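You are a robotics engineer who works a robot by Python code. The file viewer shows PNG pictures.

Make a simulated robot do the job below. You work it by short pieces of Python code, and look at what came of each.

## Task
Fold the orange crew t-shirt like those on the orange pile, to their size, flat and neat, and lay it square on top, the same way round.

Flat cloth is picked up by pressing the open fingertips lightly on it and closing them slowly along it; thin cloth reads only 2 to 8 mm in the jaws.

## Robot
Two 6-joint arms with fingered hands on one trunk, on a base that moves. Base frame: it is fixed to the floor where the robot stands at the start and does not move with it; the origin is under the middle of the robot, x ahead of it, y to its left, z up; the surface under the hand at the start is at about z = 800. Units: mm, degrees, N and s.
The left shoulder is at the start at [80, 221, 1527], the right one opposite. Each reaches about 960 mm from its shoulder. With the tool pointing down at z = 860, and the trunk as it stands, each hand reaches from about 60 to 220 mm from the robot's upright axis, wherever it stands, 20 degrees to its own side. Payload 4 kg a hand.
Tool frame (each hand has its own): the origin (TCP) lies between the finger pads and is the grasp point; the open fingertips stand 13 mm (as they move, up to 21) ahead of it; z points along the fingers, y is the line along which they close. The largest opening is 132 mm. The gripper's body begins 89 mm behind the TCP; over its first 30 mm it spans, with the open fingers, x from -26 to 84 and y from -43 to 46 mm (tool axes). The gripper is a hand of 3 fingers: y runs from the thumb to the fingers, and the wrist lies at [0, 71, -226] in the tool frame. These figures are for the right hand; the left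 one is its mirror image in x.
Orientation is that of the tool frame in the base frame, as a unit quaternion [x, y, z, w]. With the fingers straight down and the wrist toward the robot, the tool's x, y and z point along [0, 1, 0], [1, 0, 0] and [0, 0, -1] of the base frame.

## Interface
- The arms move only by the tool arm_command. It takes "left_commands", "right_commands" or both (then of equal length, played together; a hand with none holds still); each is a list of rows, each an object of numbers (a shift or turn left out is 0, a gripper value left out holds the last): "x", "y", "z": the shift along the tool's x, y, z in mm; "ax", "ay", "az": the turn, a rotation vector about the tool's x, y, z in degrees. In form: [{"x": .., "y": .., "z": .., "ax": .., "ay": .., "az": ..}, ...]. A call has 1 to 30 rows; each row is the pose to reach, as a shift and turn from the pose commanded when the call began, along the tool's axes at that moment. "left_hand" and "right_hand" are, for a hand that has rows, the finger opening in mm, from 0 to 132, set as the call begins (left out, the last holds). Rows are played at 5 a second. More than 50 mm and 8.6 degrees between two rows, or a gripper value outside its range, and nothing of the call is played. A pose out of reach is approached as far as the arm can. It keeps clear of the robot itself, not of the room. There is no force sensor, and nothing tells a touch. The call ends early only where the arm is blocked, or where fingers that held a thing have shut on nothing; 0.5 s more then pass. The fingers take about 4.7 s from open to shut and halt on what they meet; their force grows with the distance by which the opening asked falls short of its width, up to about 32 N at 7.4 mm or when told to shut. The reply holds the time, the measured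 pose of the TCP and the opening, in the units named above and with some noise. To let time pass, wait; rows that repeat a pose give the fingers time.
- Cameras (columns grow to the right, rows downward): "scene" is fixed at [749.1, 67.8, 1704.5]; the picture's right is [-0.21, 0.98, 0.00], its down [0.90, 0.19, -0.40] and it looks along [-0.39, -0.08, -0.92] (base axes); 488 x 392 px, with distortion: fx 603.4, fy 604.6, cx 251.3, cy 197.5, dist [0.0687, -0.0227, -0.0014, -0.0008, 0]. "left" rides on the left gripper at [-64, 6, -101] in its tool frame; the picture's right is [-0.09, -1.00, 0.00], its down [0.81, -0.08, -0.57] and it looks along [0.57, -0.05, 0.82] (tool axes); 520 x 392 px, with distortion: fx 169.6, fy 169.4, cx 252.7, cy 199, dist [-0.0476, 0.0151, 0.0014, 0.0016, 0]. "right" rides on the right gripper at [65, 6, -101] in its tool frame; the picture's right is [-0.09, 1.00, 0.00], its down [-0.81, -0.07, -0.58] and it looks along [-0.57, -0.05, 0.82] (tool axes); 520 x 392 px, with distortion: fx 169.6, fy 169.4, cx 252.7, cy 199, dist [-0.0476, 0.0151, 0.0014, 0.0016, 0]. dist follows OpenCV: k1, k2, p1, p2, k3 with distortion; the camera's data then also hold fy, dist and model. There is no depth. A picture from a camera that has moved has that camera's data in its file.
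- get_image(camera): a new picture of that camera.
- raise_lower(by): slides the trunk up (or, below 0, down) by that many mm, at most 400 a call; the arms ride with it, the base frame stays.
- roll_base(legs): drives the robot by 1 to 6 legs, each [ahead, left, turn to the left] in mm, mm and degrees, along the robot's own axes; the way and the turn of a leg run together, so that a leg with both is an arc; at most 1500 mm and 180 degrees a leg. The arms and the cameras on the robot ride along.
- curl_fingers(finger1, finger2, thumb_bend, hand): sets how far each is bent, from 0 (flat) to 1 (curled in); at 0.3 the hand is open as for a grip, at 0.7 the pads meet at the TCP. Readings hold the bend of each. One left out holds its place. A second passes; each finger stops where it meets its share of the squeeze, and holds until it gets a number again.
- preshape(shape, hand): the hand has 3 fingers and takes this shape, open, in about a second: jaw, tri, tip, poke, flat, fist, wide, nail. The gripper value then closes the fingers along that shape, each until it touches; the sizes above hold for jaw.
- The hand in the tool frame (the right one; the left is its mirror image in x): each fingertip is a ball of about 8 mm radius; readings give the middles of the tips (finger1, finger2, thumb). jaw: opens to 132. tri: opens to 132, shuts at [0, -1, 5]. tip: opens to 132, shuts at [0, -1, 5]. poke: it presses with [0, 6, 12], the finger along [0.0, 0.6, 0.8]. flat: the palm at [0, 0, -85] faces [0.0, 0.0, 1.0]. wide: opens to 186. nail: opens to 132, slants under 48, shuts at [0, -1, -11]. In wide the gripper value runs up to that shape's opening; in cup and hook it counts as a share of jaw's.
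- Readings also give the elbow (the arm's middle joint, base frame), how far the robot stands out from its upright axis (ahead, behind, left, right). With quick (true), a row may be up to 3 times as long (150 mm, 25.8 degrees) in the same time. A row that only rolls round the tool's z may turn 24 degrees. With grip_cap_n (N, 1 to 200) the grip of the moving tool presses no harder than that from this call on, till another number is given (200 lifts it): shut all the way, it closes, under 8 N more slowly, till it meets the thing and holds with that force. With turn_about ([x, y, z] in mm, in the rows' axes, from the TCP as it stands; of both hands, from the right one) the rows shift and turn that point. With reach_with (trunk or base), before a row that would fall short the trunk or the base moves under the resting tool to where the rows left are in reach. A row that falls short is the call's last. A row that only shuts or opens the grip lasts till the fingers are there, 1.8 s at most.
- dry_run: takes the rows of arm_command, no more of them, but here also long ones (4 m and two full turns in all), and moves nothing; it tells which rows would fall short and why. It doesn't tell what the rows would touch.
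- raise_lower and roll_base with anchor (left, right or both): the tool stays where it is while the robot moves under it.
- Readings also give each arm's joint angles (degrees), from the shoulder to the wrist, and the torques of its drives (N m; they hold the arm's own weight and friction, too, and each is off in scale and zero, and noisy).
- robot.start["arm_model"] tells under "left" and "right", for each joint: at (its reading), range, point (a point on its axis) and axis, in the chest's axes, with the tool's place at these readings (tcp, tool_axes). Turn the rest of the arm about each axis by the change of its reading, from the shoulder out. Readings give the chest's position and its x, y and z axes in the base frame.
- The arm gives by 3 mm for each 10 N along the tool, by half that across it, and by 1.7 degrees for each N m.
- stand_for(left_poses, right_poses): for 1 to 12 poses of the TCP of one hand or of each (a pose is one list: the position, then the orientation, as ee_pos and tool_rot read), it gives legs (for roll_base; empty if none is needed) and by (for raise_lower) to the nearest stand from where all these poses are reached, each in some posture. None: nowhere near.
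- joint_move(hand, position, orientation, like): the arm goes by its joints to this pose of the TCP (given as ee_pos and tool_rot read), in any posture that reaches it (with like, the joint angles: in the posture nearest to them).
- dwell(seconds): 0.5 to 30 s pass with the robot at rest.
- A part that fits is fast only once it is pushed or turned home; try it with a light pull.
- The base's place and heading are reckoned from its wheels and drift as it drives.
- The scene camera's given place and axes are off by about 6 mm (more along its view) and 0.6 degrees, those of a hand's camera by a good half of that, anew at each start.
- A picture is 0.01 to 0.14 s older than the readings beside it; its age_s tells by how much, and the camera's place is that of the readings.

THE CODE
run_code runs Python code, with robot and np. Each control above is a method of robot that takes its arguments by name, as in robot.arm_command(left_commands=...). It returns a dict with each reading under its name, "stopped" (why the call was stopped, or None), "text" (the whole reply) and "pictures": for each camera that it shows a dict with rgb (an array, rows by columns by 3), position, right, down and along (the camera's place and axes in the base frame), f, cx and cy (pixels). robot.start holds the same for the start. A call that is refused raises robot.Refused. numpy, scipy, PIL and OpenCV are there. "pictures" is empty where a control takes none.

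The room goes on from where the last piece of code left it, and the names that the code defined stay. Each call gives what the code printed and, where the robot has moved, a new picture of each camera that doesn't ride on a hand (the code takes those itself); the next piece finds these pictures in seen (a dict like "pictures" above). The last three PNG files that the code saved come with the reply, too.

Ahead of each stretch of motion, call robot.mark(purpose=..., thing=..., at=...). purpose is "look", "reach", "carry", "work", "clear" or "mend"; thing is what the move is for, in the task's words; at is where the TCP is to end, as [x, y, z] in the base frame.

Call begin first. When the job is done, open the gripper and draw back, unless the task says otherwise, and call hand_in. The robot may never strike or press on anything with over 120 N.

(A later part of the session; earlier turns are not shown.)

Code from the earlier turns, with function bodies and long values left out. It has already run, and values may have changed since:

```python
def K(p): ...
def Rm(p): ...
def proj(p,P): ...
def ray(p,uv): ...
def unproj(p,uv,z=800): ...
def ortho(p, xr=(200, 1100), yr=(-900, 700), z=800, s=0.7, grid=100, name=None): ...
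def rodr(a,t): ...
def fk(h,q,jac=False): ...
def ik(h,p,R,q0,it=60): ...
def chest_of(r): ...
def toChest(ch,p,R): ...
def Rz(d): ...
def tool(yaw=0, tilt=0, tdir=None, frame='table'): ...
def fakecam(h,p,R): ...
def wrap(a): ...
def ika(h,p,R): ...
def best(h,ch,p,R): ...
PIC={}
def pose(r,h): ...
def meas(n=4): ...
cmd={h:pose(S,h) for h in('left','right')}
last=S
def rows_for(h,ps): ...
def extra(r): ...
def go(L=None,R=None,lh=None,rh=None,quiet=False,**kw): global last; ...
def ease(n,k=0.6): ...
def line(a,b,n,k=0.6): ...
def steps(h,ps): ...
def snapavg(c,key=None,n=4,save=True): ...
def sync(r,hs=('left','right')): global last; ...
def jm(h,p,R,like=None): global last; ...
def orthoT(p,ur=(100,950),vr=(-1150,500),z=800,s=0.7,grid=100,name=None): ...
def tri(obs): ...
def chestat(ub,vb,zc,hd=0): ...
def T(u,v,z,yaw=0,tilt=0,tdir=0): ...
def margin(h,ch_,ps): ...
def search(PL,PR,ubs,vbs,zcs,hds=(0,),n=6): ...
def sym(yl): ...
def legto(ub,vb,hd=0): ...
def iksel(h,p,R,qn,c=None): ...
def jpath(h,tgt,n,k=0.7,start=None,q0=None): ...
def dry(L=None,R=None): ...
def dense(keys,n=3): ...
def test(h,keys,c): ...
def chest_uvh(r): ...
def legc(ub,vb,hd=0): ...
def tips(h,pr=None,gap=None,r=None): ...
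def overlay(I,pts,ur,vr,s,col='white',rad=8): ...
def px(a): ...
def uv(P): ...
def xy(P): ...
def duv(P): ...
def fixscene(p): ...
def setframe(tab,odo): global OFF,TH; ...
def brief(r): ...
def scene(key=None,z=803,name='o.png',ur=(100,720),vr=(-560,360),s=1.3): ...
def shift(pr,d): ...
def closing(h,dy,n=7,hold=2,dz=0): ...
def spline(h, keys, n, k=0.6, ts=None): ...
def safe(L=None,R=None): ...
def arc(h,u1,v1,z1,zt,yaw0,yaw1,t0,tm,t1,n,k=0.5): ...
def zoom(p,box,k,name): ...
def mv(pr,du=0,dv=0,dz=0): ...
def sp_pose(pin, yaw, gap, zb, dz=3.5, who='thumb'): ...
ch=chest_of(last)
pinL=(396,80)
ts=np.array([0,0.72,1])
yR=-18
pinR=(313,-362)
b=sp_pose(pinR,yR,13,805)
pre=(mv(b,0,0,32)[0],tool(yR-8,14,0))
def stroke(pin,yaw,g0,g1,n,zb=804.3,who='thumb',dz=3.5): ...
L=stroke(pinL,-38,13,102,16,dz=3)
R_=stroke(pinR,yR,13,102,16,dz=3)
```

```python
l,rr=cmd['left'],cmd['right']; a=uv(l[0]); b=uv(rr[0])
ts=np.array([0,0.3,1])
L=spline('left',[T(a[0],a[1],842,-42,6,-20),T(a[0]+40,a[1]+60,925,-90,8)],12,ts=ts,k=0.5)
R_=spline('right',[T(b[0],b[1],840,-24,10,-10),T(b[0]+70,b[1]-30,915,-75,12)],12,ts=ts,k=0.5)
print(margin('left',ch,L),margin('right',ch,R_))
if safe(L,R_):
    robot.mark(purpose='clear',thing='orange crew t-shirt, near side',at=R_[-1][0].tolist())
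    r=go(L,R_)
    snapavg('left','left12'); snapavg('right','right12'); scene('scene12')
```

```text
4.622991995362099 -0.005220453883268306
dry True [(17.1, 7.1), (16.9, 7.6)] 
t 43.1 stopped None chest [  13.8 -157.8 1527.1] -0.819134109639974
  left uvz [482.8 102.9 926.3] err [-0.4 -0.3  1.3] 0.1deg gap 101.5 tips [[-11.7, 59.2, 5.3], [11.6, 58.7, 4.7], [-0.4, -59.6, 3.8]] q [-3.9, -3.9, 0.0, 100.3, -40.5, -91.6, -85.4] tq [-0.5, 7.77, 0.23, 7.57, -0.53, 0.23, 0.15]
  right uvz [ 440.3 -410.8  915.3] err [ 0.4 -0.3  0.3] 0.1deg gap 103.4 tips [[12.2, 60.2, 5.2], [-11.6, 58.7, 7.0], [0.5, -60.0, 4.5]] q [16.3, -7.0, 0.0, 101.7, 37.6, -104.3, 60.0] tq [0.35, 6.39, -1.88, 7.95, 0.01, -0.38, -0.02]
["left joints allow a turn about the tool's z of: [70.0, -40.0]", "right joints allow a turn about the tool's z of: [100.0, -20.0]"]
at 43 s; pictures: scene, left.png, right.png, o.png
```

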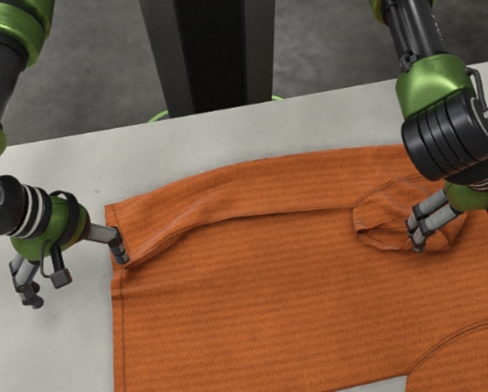

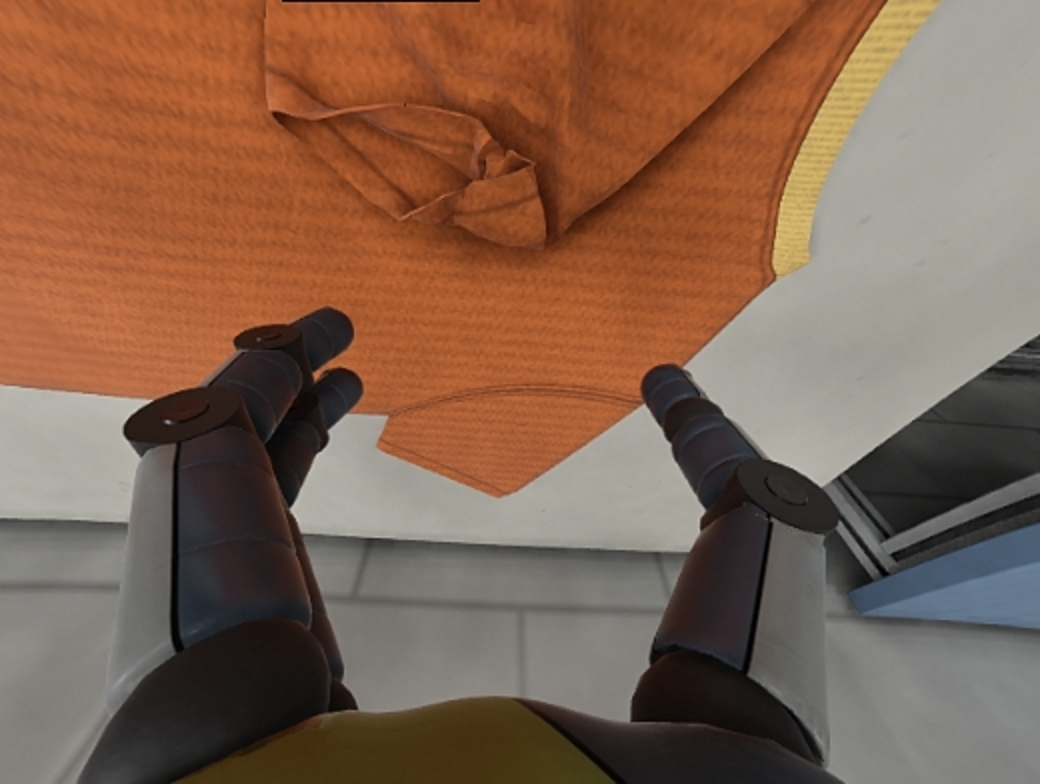

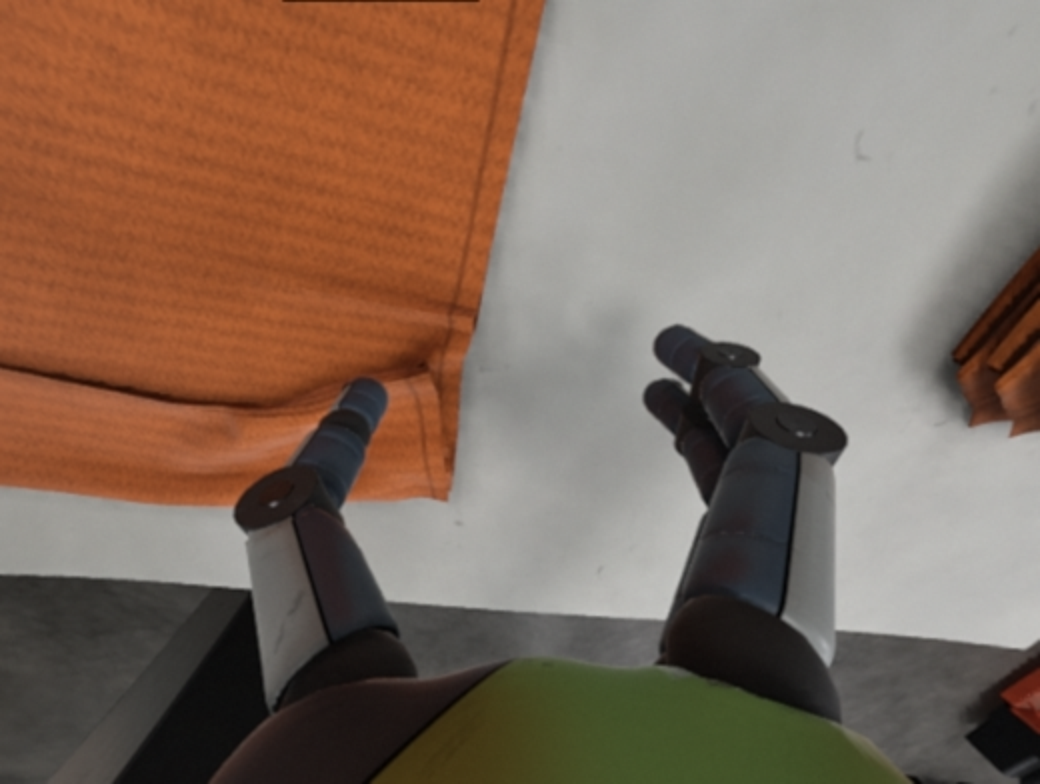

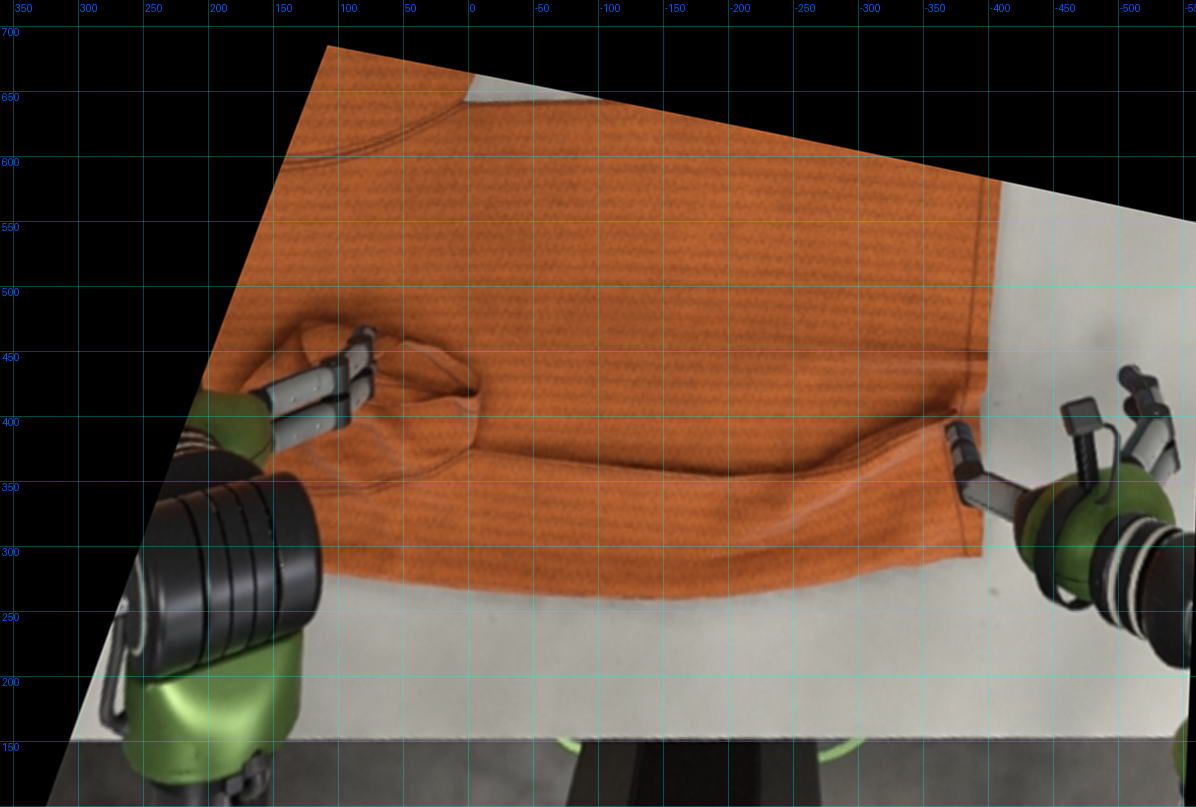

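```python
orthoT(PIC['left12'],ur=(200,820),vr=(-200,330),z=804,s=1.7,grid=50,name='o1.png')
orthoT(PIC['right12'],ur=(200,720),vr=(-480,-50),z=804,s=1.9,grid=50,name='o2.png')
zoom(PIC['left12'],(120,20,300,140),6,'z1.png')
```

```text
at 43 s; pictures: o1.png, o2.png, z1.png
```

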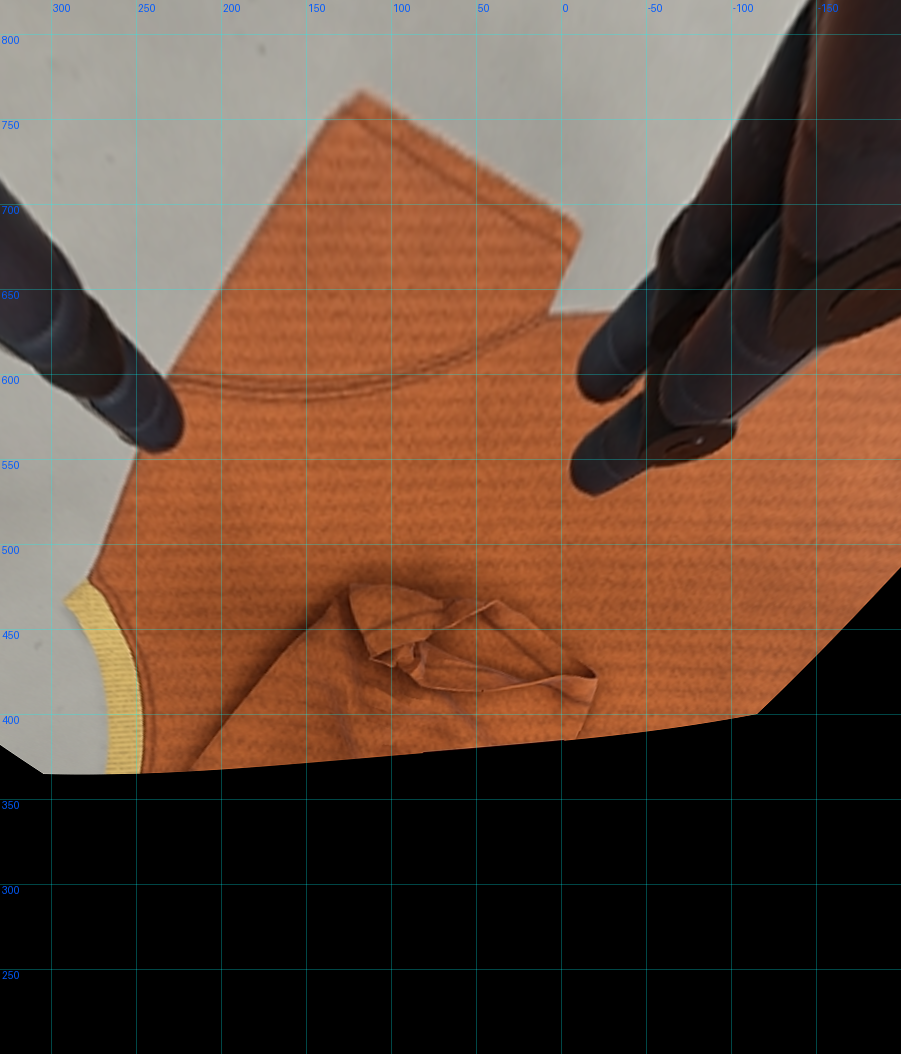

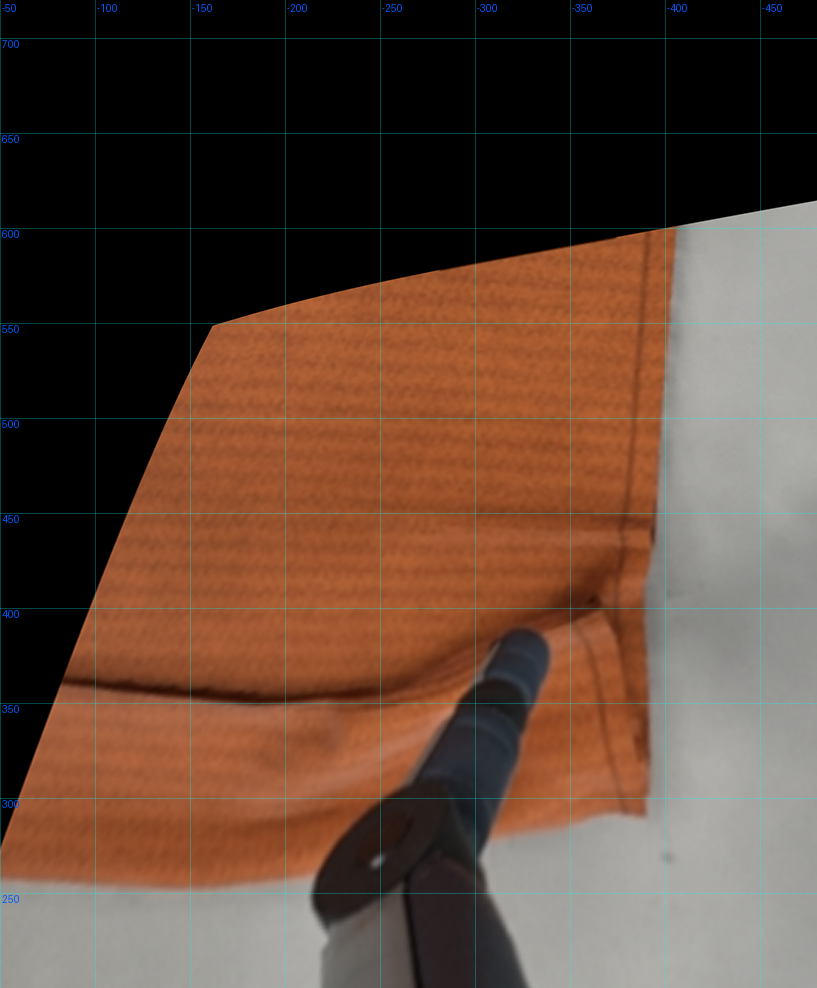

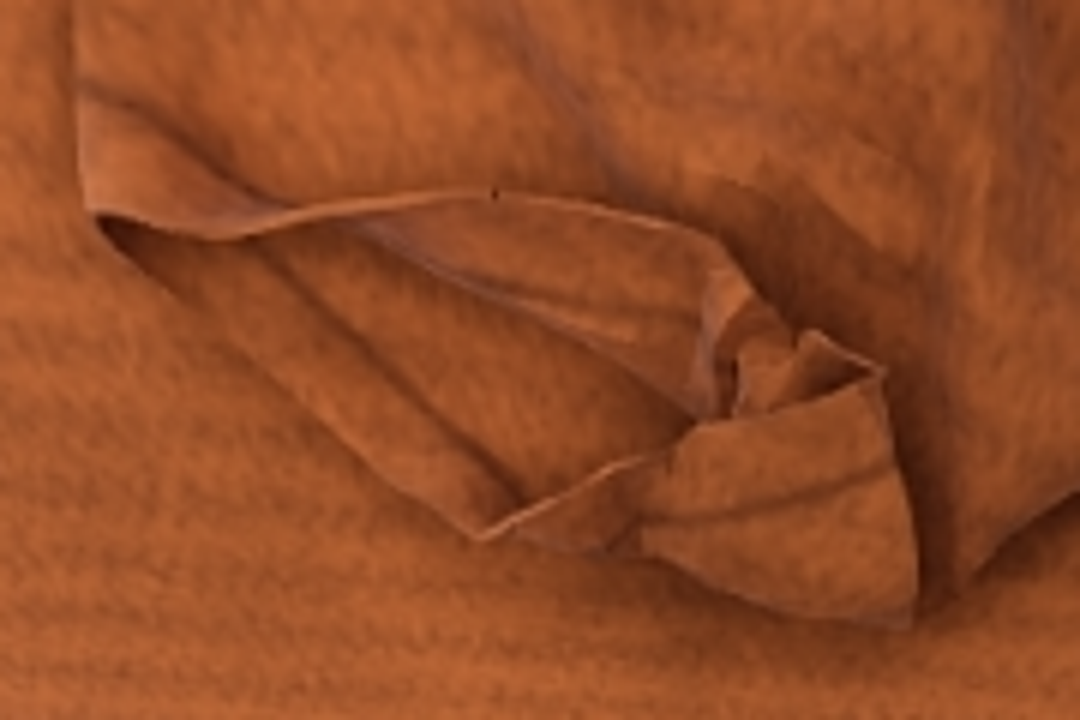

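```python
import time
A12=dict(A=(267,82),C=(272,124),D=(200.5,110),E=(135.5,55.5),F=(239,59.5),G=(230,95))
A11=dict(A=(607,482),C=(563,525),D=(455,425),E=(440,217),F=(614,437),G=(540,455))
for k in A12: print(k,tri([(PIC['left12'],np.array(A12[k])-0.4),(PIC['left11'],px(A11[k]))]))
zoom(PIC['left11'],(200,90,340,280),5,'z1.png')
```

```text
A (array([432.2, 111.5, 816.9]), [np.float64(0.9), np.float64(0.9)])
C (array([465.5, 123.1, 822.7]), [np.float64(4.0), np.float64(4.0)])
D (array([462.4,  44.4, 826.9]), [np.float64(1.9), np.float64(1.9)])
E (array([423.4,  -9.9, 825.6]), [np.float64(3.9), np.float64(3.9)])
F (array([417.5,  83.3, 821.9]), [np.float64(1.9), np.float64(1.9)])
G (array([446. ,  75.4, 823.8]), [np.float64(1.3), np.float64(1.3)])
at 43 s; pictures: z1.png
```

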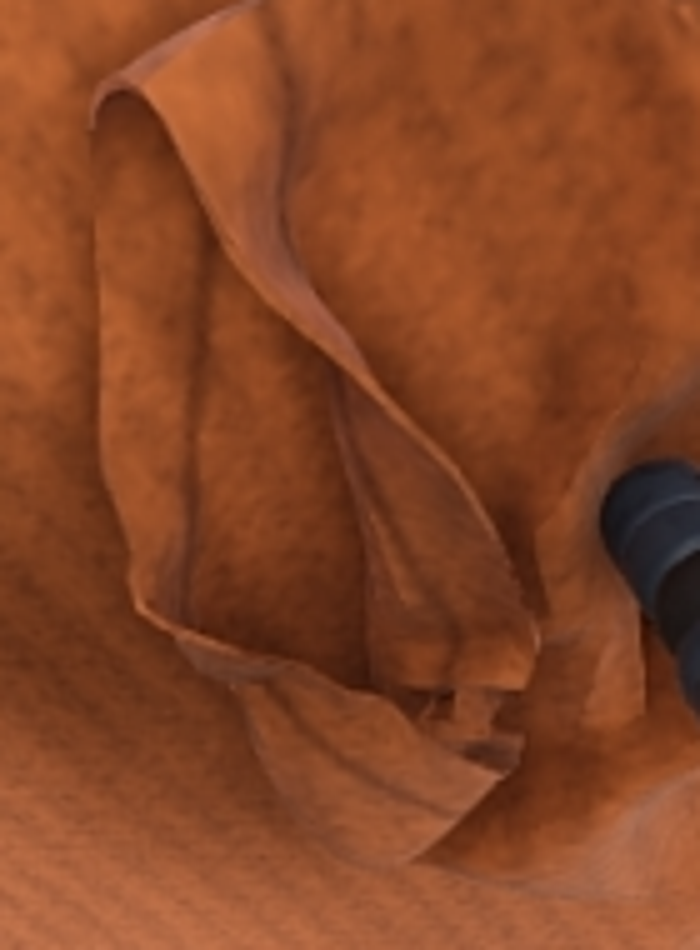

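```python
ch=chest_of(last)
gl=T(431,102,822,-155); pinR=(451,-324); gr=sp_pose(pinR,-160,53,801.8,dz=5.3)
ts=np.array([0,0.72,1])
L=spline('left',[mv(gl,0,0,34),gl],20,ts=ts,k=0.4); R_=spline('right',[mv(gr,0,0,34),gr],20,ts=ts,k=0.4)
print(best('left',ch,*gl),best('right',ch,*gr))
if safe(L,R_):
    robot.mark(purpose='mend',thing='orange crew t-shirt, near sleeve tip and hem corner',at=gl[0].tolist())
    r=go(L,R_,lh=32,rh=53); print(r['left_bend'],r['right_bend'])
    snapavg('left','left13'); snapavg('right','right13'); scene('scene13')
```

```text
(554, 26, [3, -14, 0, 92, -22, -42, -146]) (558, 13, [-6, -12, 0, 91, 12, -44, 159])
dry True [(7.3, 5.4), (9.0, 7.2)] 
t 47.8 stopped None chest [  12.5 -157.5 1527.2] -0.819134109639974
  left uvz [430.4 101.6 822.9] err [-0.6 -0.4  0.9] 0.2deg gap 31.9 tips [[-12.1, 23.0, 5.0], [12.2, 24.1, 4.9], [0.2, -25.2, 3.3]] q [2.9, -14.5, 0.0, 92.9, -21.6, -42.5, -145.9] tq [0.15, 4.38, 0.06, 7.27, 0.0, 0.44, 0.12]
  right uvz [ 419.1 -336.2  817.8] err [ 1.1 -0.2  1.3] 0.2deg gap 52.8 tips [[11.4, 33.8, 4.9], [-11.1, 33.1, 5.1], [0.1, -35.0, 3.8]] q [-5.8, -13.0, 0.0, 91.5, 12.6, -44.3, 158.7] tq [0.35, 3.4, -1.84, 6.68, -0.3, -0.16, 0.02]
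["left joints allow a turn about the tool's z of: [10.0, -130.0]", "right joints allow a turn about the tool's z of: [0.0, -130.0]"]
[0.61, 0.6, 0.6] [0.54, 0.54, 0.53]
at 48 s; pictures: scene, left.png, right.png, o.png
```

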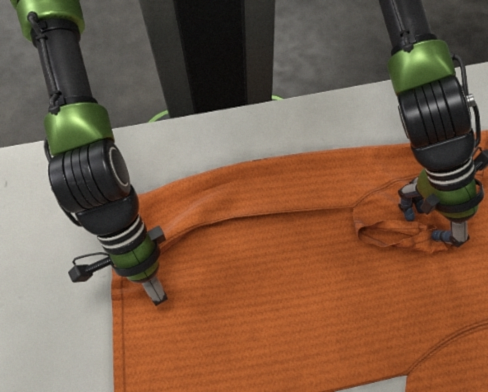

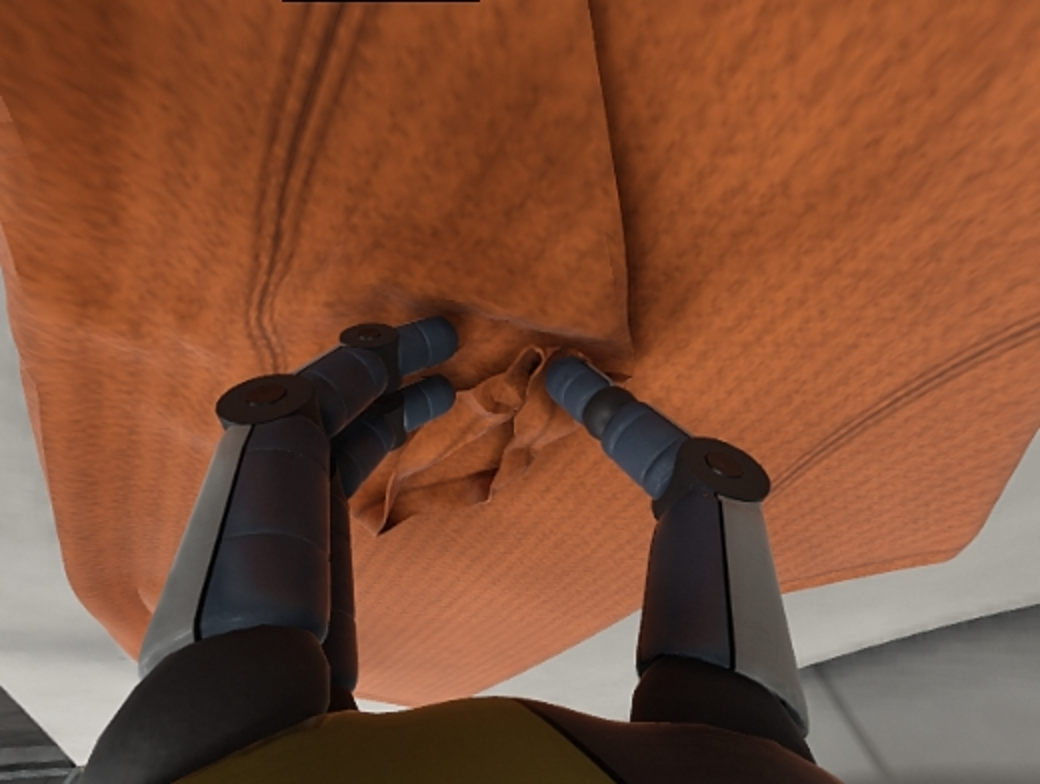

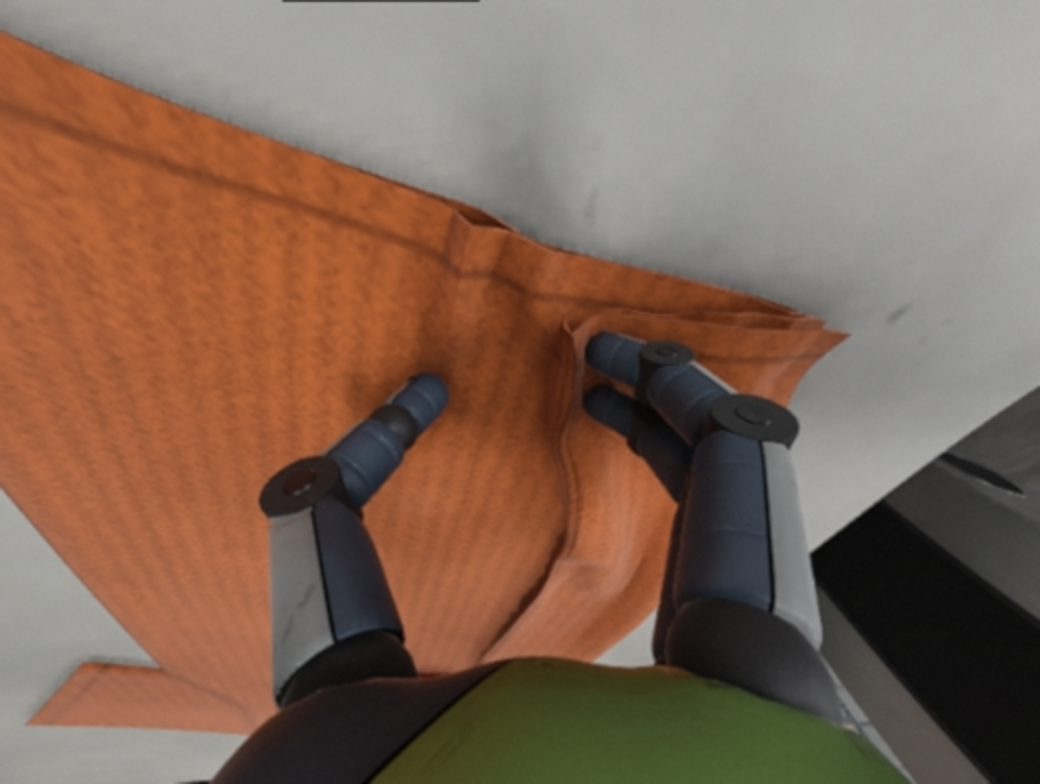

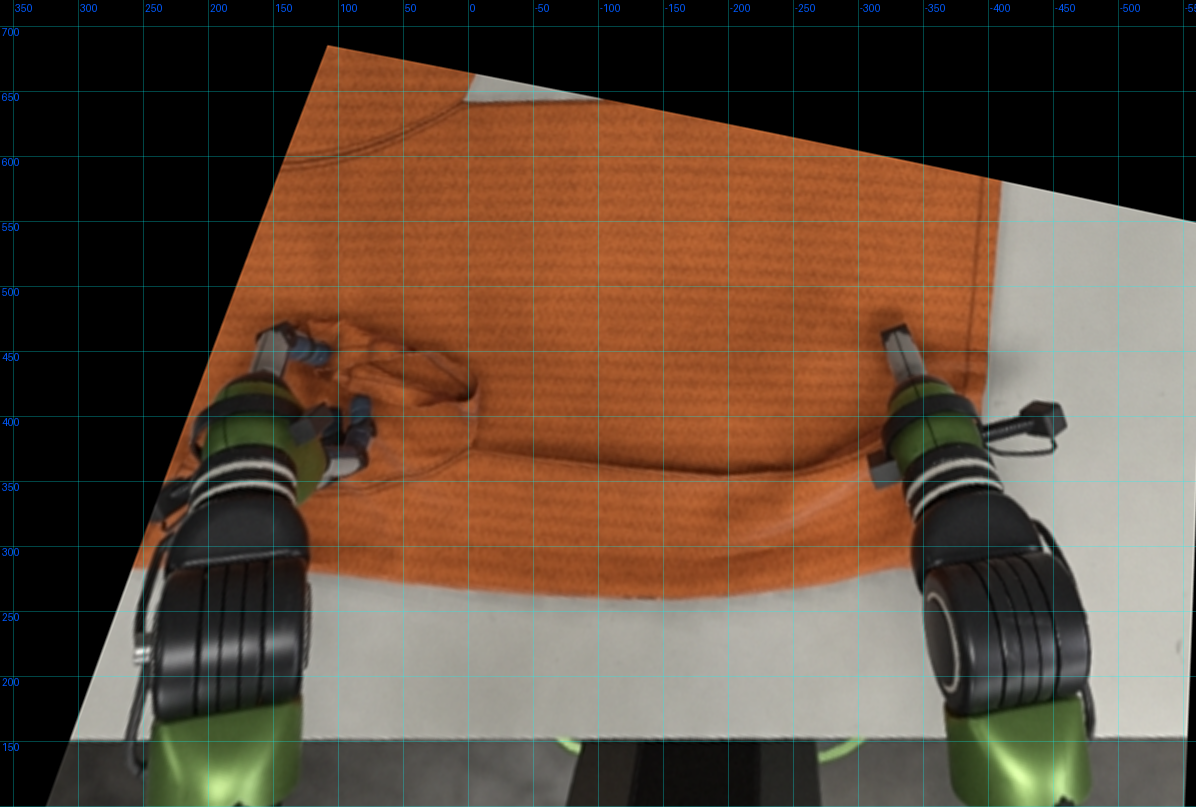

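```python
robot.mark(purpose='mend',thing='orange crew t-shirt, near sleeve tip and hem corner',at=shift(cmd['left'],[0,-10,-3])[0].tolist())
a=cmd['left']; L=[shift(a,[0,-10*min(1,(i+1)/5),-min(3.5,2*(i+1))]) for i in range(7)]
r=go(L,None,lh=0,grip_cap_n=10)
r=robot.curl_fingers(finger1=0.3,finger2=0.3,hand='right'); last=r; brief(r); extra(r)
snapavg('left','left14'); snapavg('right','right14'); scene('scene14')
```

```text
t 49.8 stopped None chest [  12.3 -157.4 1527.1] -0.819134109639974
  left uvz [439.4 105.8 826.4] err [-0.7 -0.5  0.9] 0.2deg gap 0.0 tips [[-12.1, 1.3, 4.0], [12.7, 6.4, 6.9], [-0.3, -6.4, 4.0]] q [3.7, -13.3, 0.0, 92.5, -20.7, -43.0, -147.4] tq [-0.5, 4.61, 0.23, 7.64, -0.24, 0.52, 0.11]
  right uvz [ 419.6 -335.9  818.4] err [1.6 0.1 1.9] 0.3deg gap 52.4 tips [[11.4, 33.8, 4.9], [-11.1, 33.1, 5.1], [-0.5, -36.2, 4.1]] q [-5.9, -13.0, 0.0, 91.6, 12.6, -44.2, 158.7] tq [0.09, 3.11, -1.83, 5.98, -0.38, -0.16, 0.06]
["left joints allow a turn about the tool's z of: [10.0, -130.0]"]
t 51.5 stopped None chest [  12.5 -157.5 1527.1] -0.819134109639974
  left uvz [439.5 105.7 826.4] err [-0.6 -0.5  0.9] 0.2deg gap 0.0 tips [[-12.1, 1.3, 4.0], [12.7, 6.4, 6.9], [-0.3, -6.4, 4.0]] q [3.7, -13.3, 0.0, 92.5, -20.7, -43.0, -147.4] tq [-0.7, 4.68, 0.21, 7.58, -0.19, 0.47, 0.13]
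  right uvz [ 419.7 -335.9  818. ] err [1.7 0.1 1.5] 0.3deg gap 95.4 tips [[12.4, 73.5, 7.2], [-11.7, 72.6, 4.5], [-0.5, -36.2, 4.1]] q [-5.9, -13.0, 0.0, 91.6, 12.6, -44.2, 158.7] tq [0.35, 3.61, -1.91, 6.25, -0.4, -0.25, 0.07]
at 52 s; pictures: scene, left.png, right.png, o.png
```

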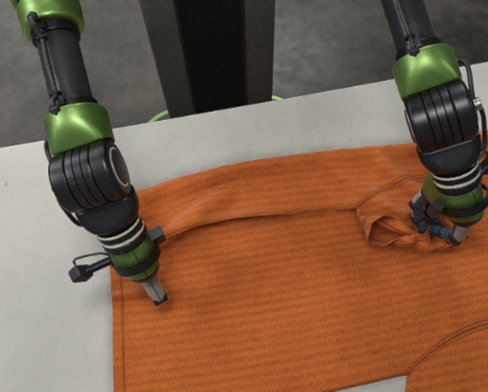

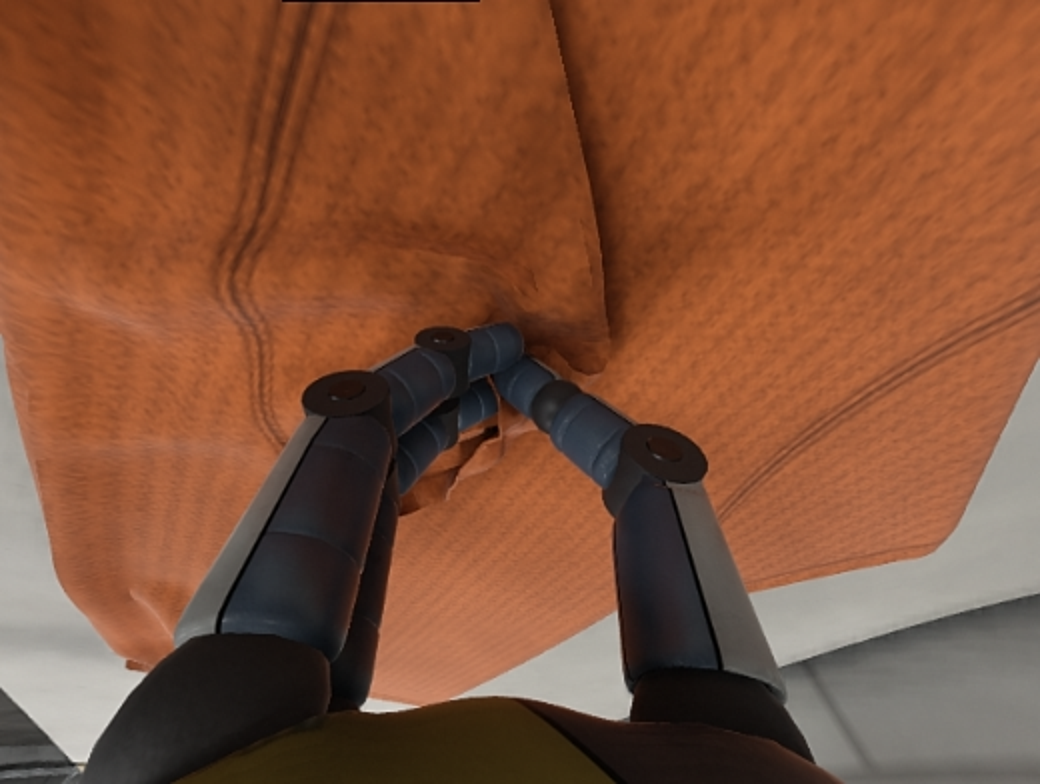

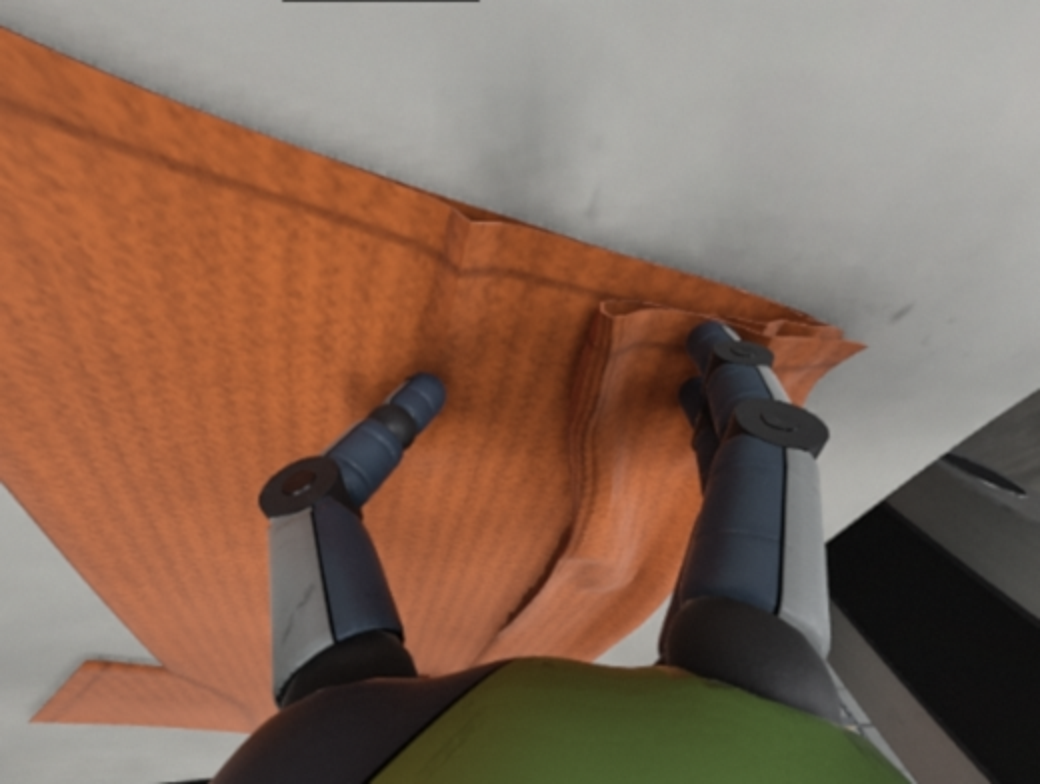

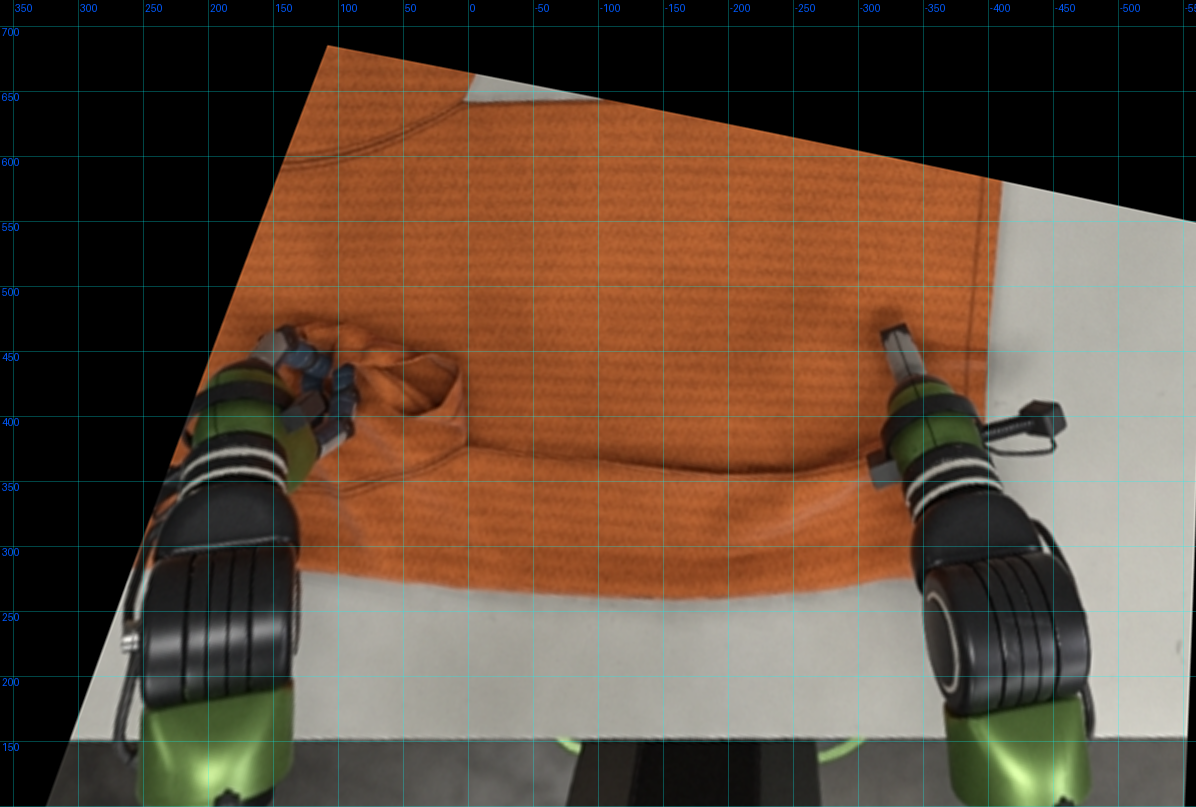

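```python
a=uv(cmd['left'][0])
L=spline('left',[T(a[0]+4,a[1],862,-155,-8),T(392,110,972,-155,-20)],14,ts=np.array([0,0.3,1]))
if safe(L,None):
    robot.mark(purpose='mend',thing='orange crew t-shirt, re-lay the near sleeve',at=L[-1][0].tolist())
    r=go(L,None)
    snapavg('left','left15'); snapavg('right','right15'); p=scene('scene15')
```

```text
dry True [(15.7, 2.1)] 
t 54.8 stopped None chest [  12.6 -157.4 1527.1] -0.819134109639974
  left uvz [390.9 109.7 972.9] err [-1.1 -0.3  0.9] 0.5deg gap 0.0 tips [[-12.1, 1.3, 4.0], [12.7, 6.4, 6.9], [-0.3, -6.4, 4.0]] q [4.0, -10.2, 0.0, 115.8, -14.8, -87.2, -162.9] tq [-0.58, 5.72, 0.42, 8.0, -0.28, 0.17, 0.09]
  right uvz [ 419.7 -335.9  818. ] err [1.7 0.1 1.5] 0.3deg gap 95.8 tips [[12.4, 73.5, 7.2], [-12.9, 74.2, 5.2], [-0.5, -36.2, 4.1]] q [-5.9, -13.0, 0.0, 91.6, 12.6, -44.2, 158.7] tq [0.25, 3.89, -1.84, 6.14, -0.44, -0.26, 0.09]
["left joints allow a turn about the tool's z of: [0.0, -60.0]"]
at 55 s; pictures: scene, left.png, right.png, o.png
```

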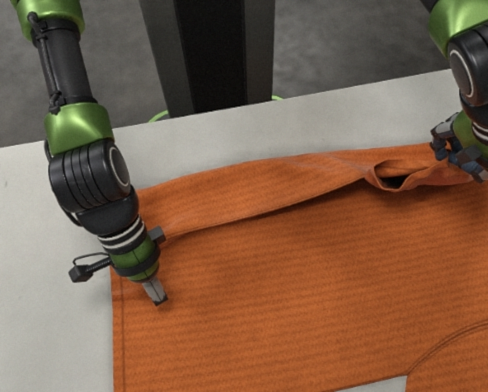

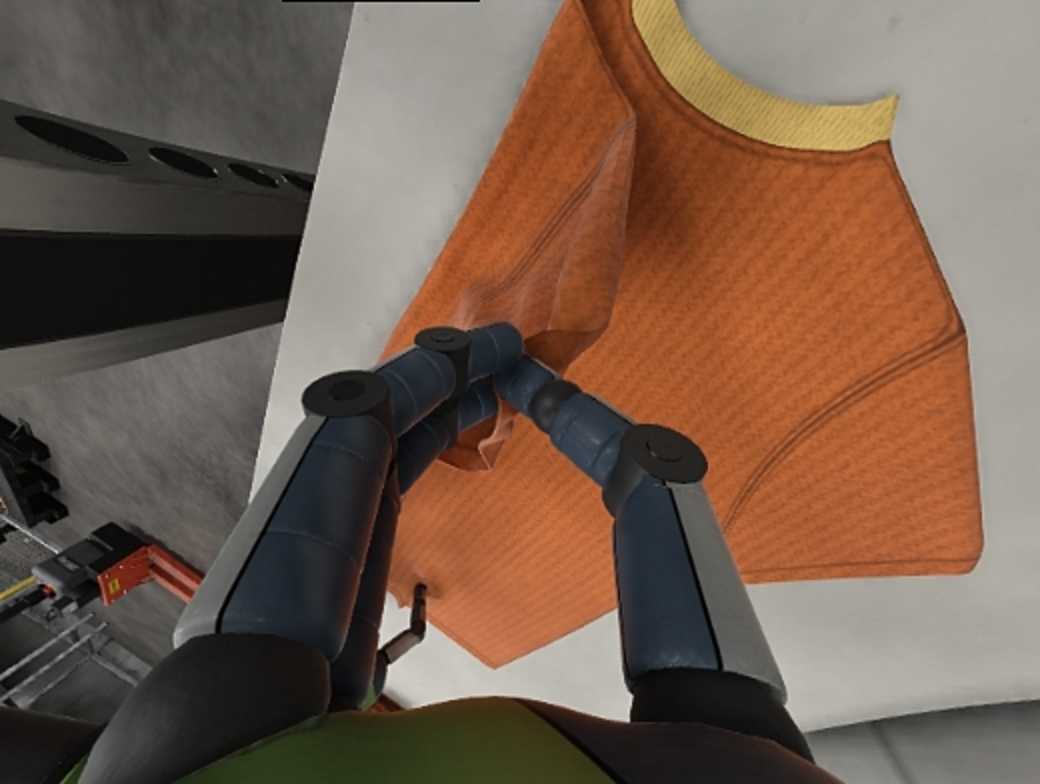

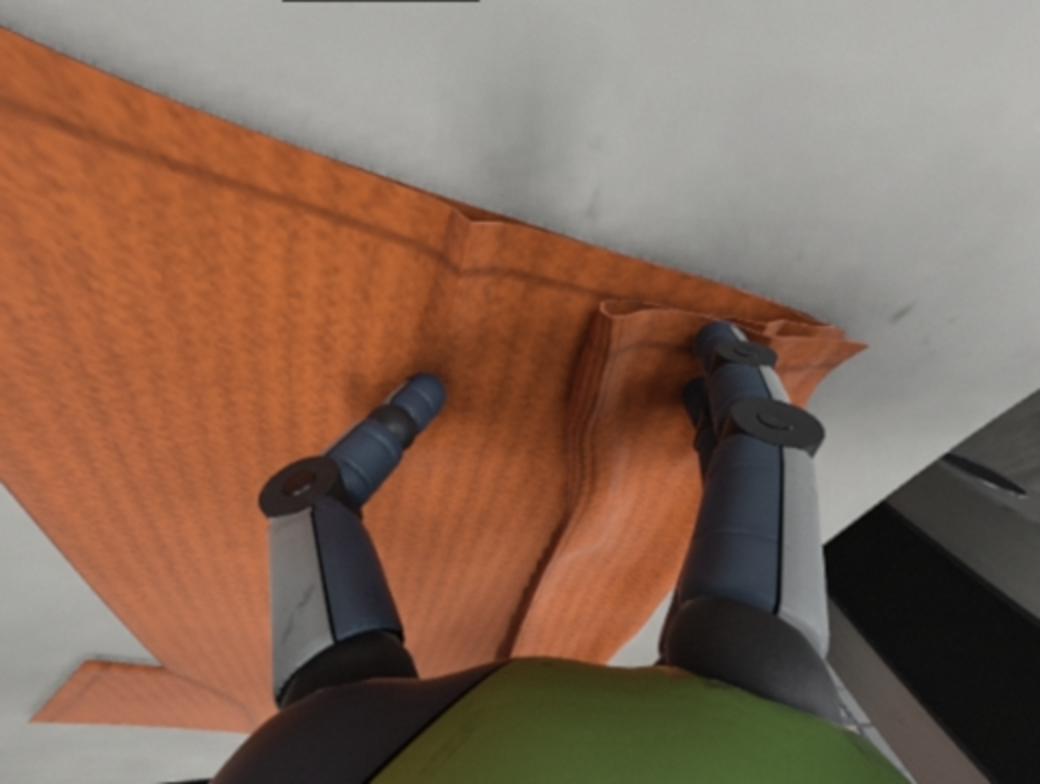

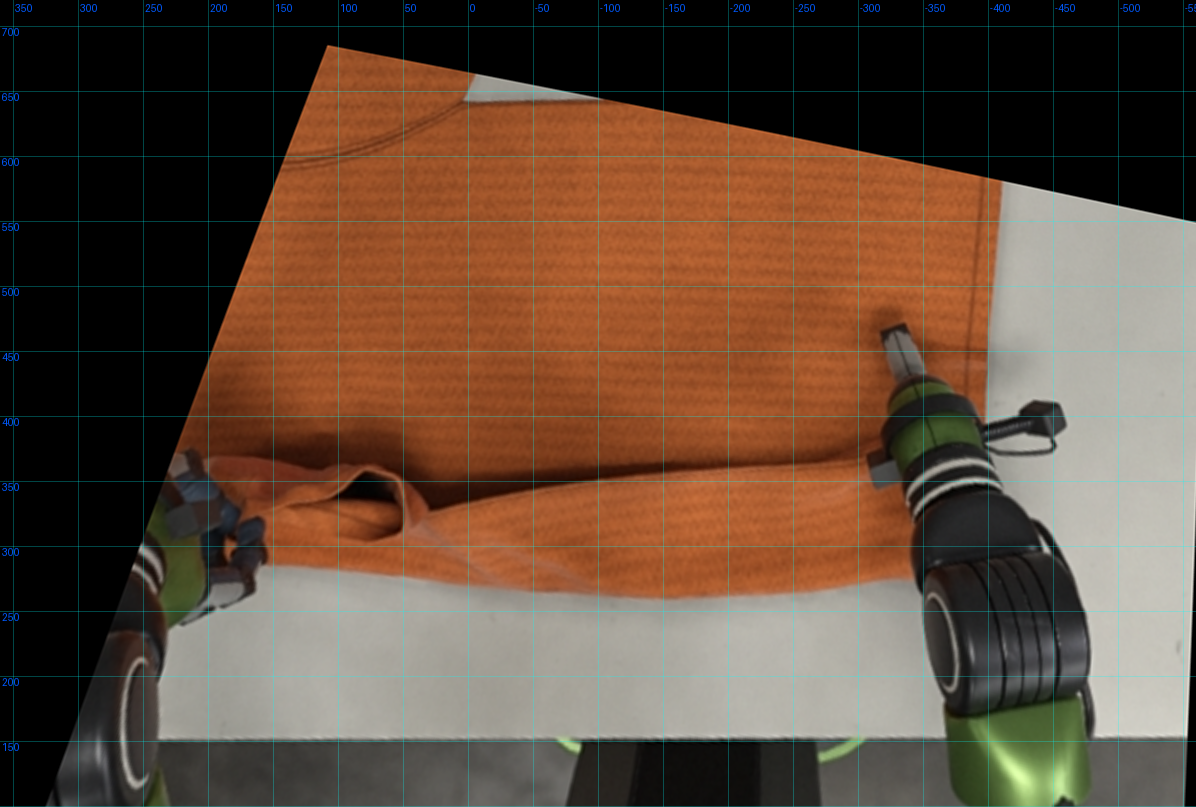

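```python
keys=[T(290,110,985,-150,-18),T(215,110,958,-145,-22),T(310,110,945,-145,-25),T(410,110,895,-145,-42),T(474,112,836,-145,-56)]
L=spline('left',keys,30,k=0.25,ts=np.array([0,0.16,0.34,0.54,0.76,1]))
print([best('left',ch,*p) for p in keys])
if safe(L,None):
    robot.mark(purpose='mend',thing='orange crew t-shirt, re-lay the near sleeve',at=L[-1][0].tolist())
    r=go(L,None)
    snapavg('left','left16'); p=scene('scene16')
```

```text
[(374, 14, [4, -26, 0, 130, -18, -85, -158]), (372, 17, [4, -36, 0, 130, -21, -81, -151]), (440, 19, [3, -18, 0, 117, -21, -88, -153]), (603, 18, [2, 8, 0, 79, -22, -93, -154]), (746, None)]
dry False [(23.6, 2.9)] left hand would fall short: row 29, 30 (row 29: the arm is stretched; short by 4.0 mm and 1.0 degrees; the last pose is in reach with the trunk moved by -150.0 mm; with reach_with the robot looks for a place from which the rows are in reach)
left fingertips at the last pose, as now bent (base frame): [[365.0, 285.0, 841.0], [377.0, 266.0, 831.0], [374.0, 283.0, 831.0]]
at 55 s; pictures: scene
```

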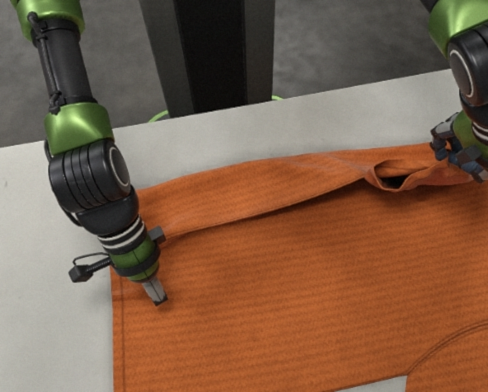

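```python
keys[-2]=T(410,110,892,-148,-38); keys[-1]=T(472,112,834,-152,-46)
L=spline('left',keys,30,k=0.25,ts=np.array([0,0.16,0.34,0.54,0.76,1]))
print([best('left',ch,*p) for p in keys[-2:]])
if safe(L,None):
    robot.mark(purpose='mend',thing='orange crew t-shirt, re-lay the near sleeve',at=L[-1][0].tolist())
    r=go(L,None)
    snapavg('left','left16'); p=scene('scene16')
```

```text
[(588, 16, [2, 5, 0, 83, -20, -89, -156]), (702, 17, [3, 27, 0, 39, -19, -75, -155])]
dry True [(23.6, 2.3)] 
t 61.5 stopped None chest [  14.2 -157.4 1527.1] -0.813884791070002
  left uvz [471.7 111.6 834.7] err [-0.3 -0.4  0.7] 0.1deg gap 0.0 tips [[-12.1, 1.3, 4.0], [12.7, 6.4, 6.9], [-0.3, -6.4, 4.0]] q [2.8, 25.0, 0.0, 42.6, -18.2, -76.9, -155.6] tq [-0.59, 14.65, 0.39, 6.58, -0.18, -0.16, 0.02]
  right uvz [ 419.8 -335.8  817.9] err [1.8 0.2 1.4] 0.3deg gap 96.1 tips [[12.4, 73.5, 7.2], [-12.9, 74.2, 5.2], [-0.5, -36.2, 4.1]] q [-5.9, -13.2, 0.0, 91.8, 12.6, -44.2, 158.7] tq [0.22, 3.16, -1.9, 5.91, -0.42, -0.24, 0.04]
["left joints allow a turn about the tool's z of: [10.0, -30.0]"]
at 62 s; pictures: scene, left.png, o.png
```

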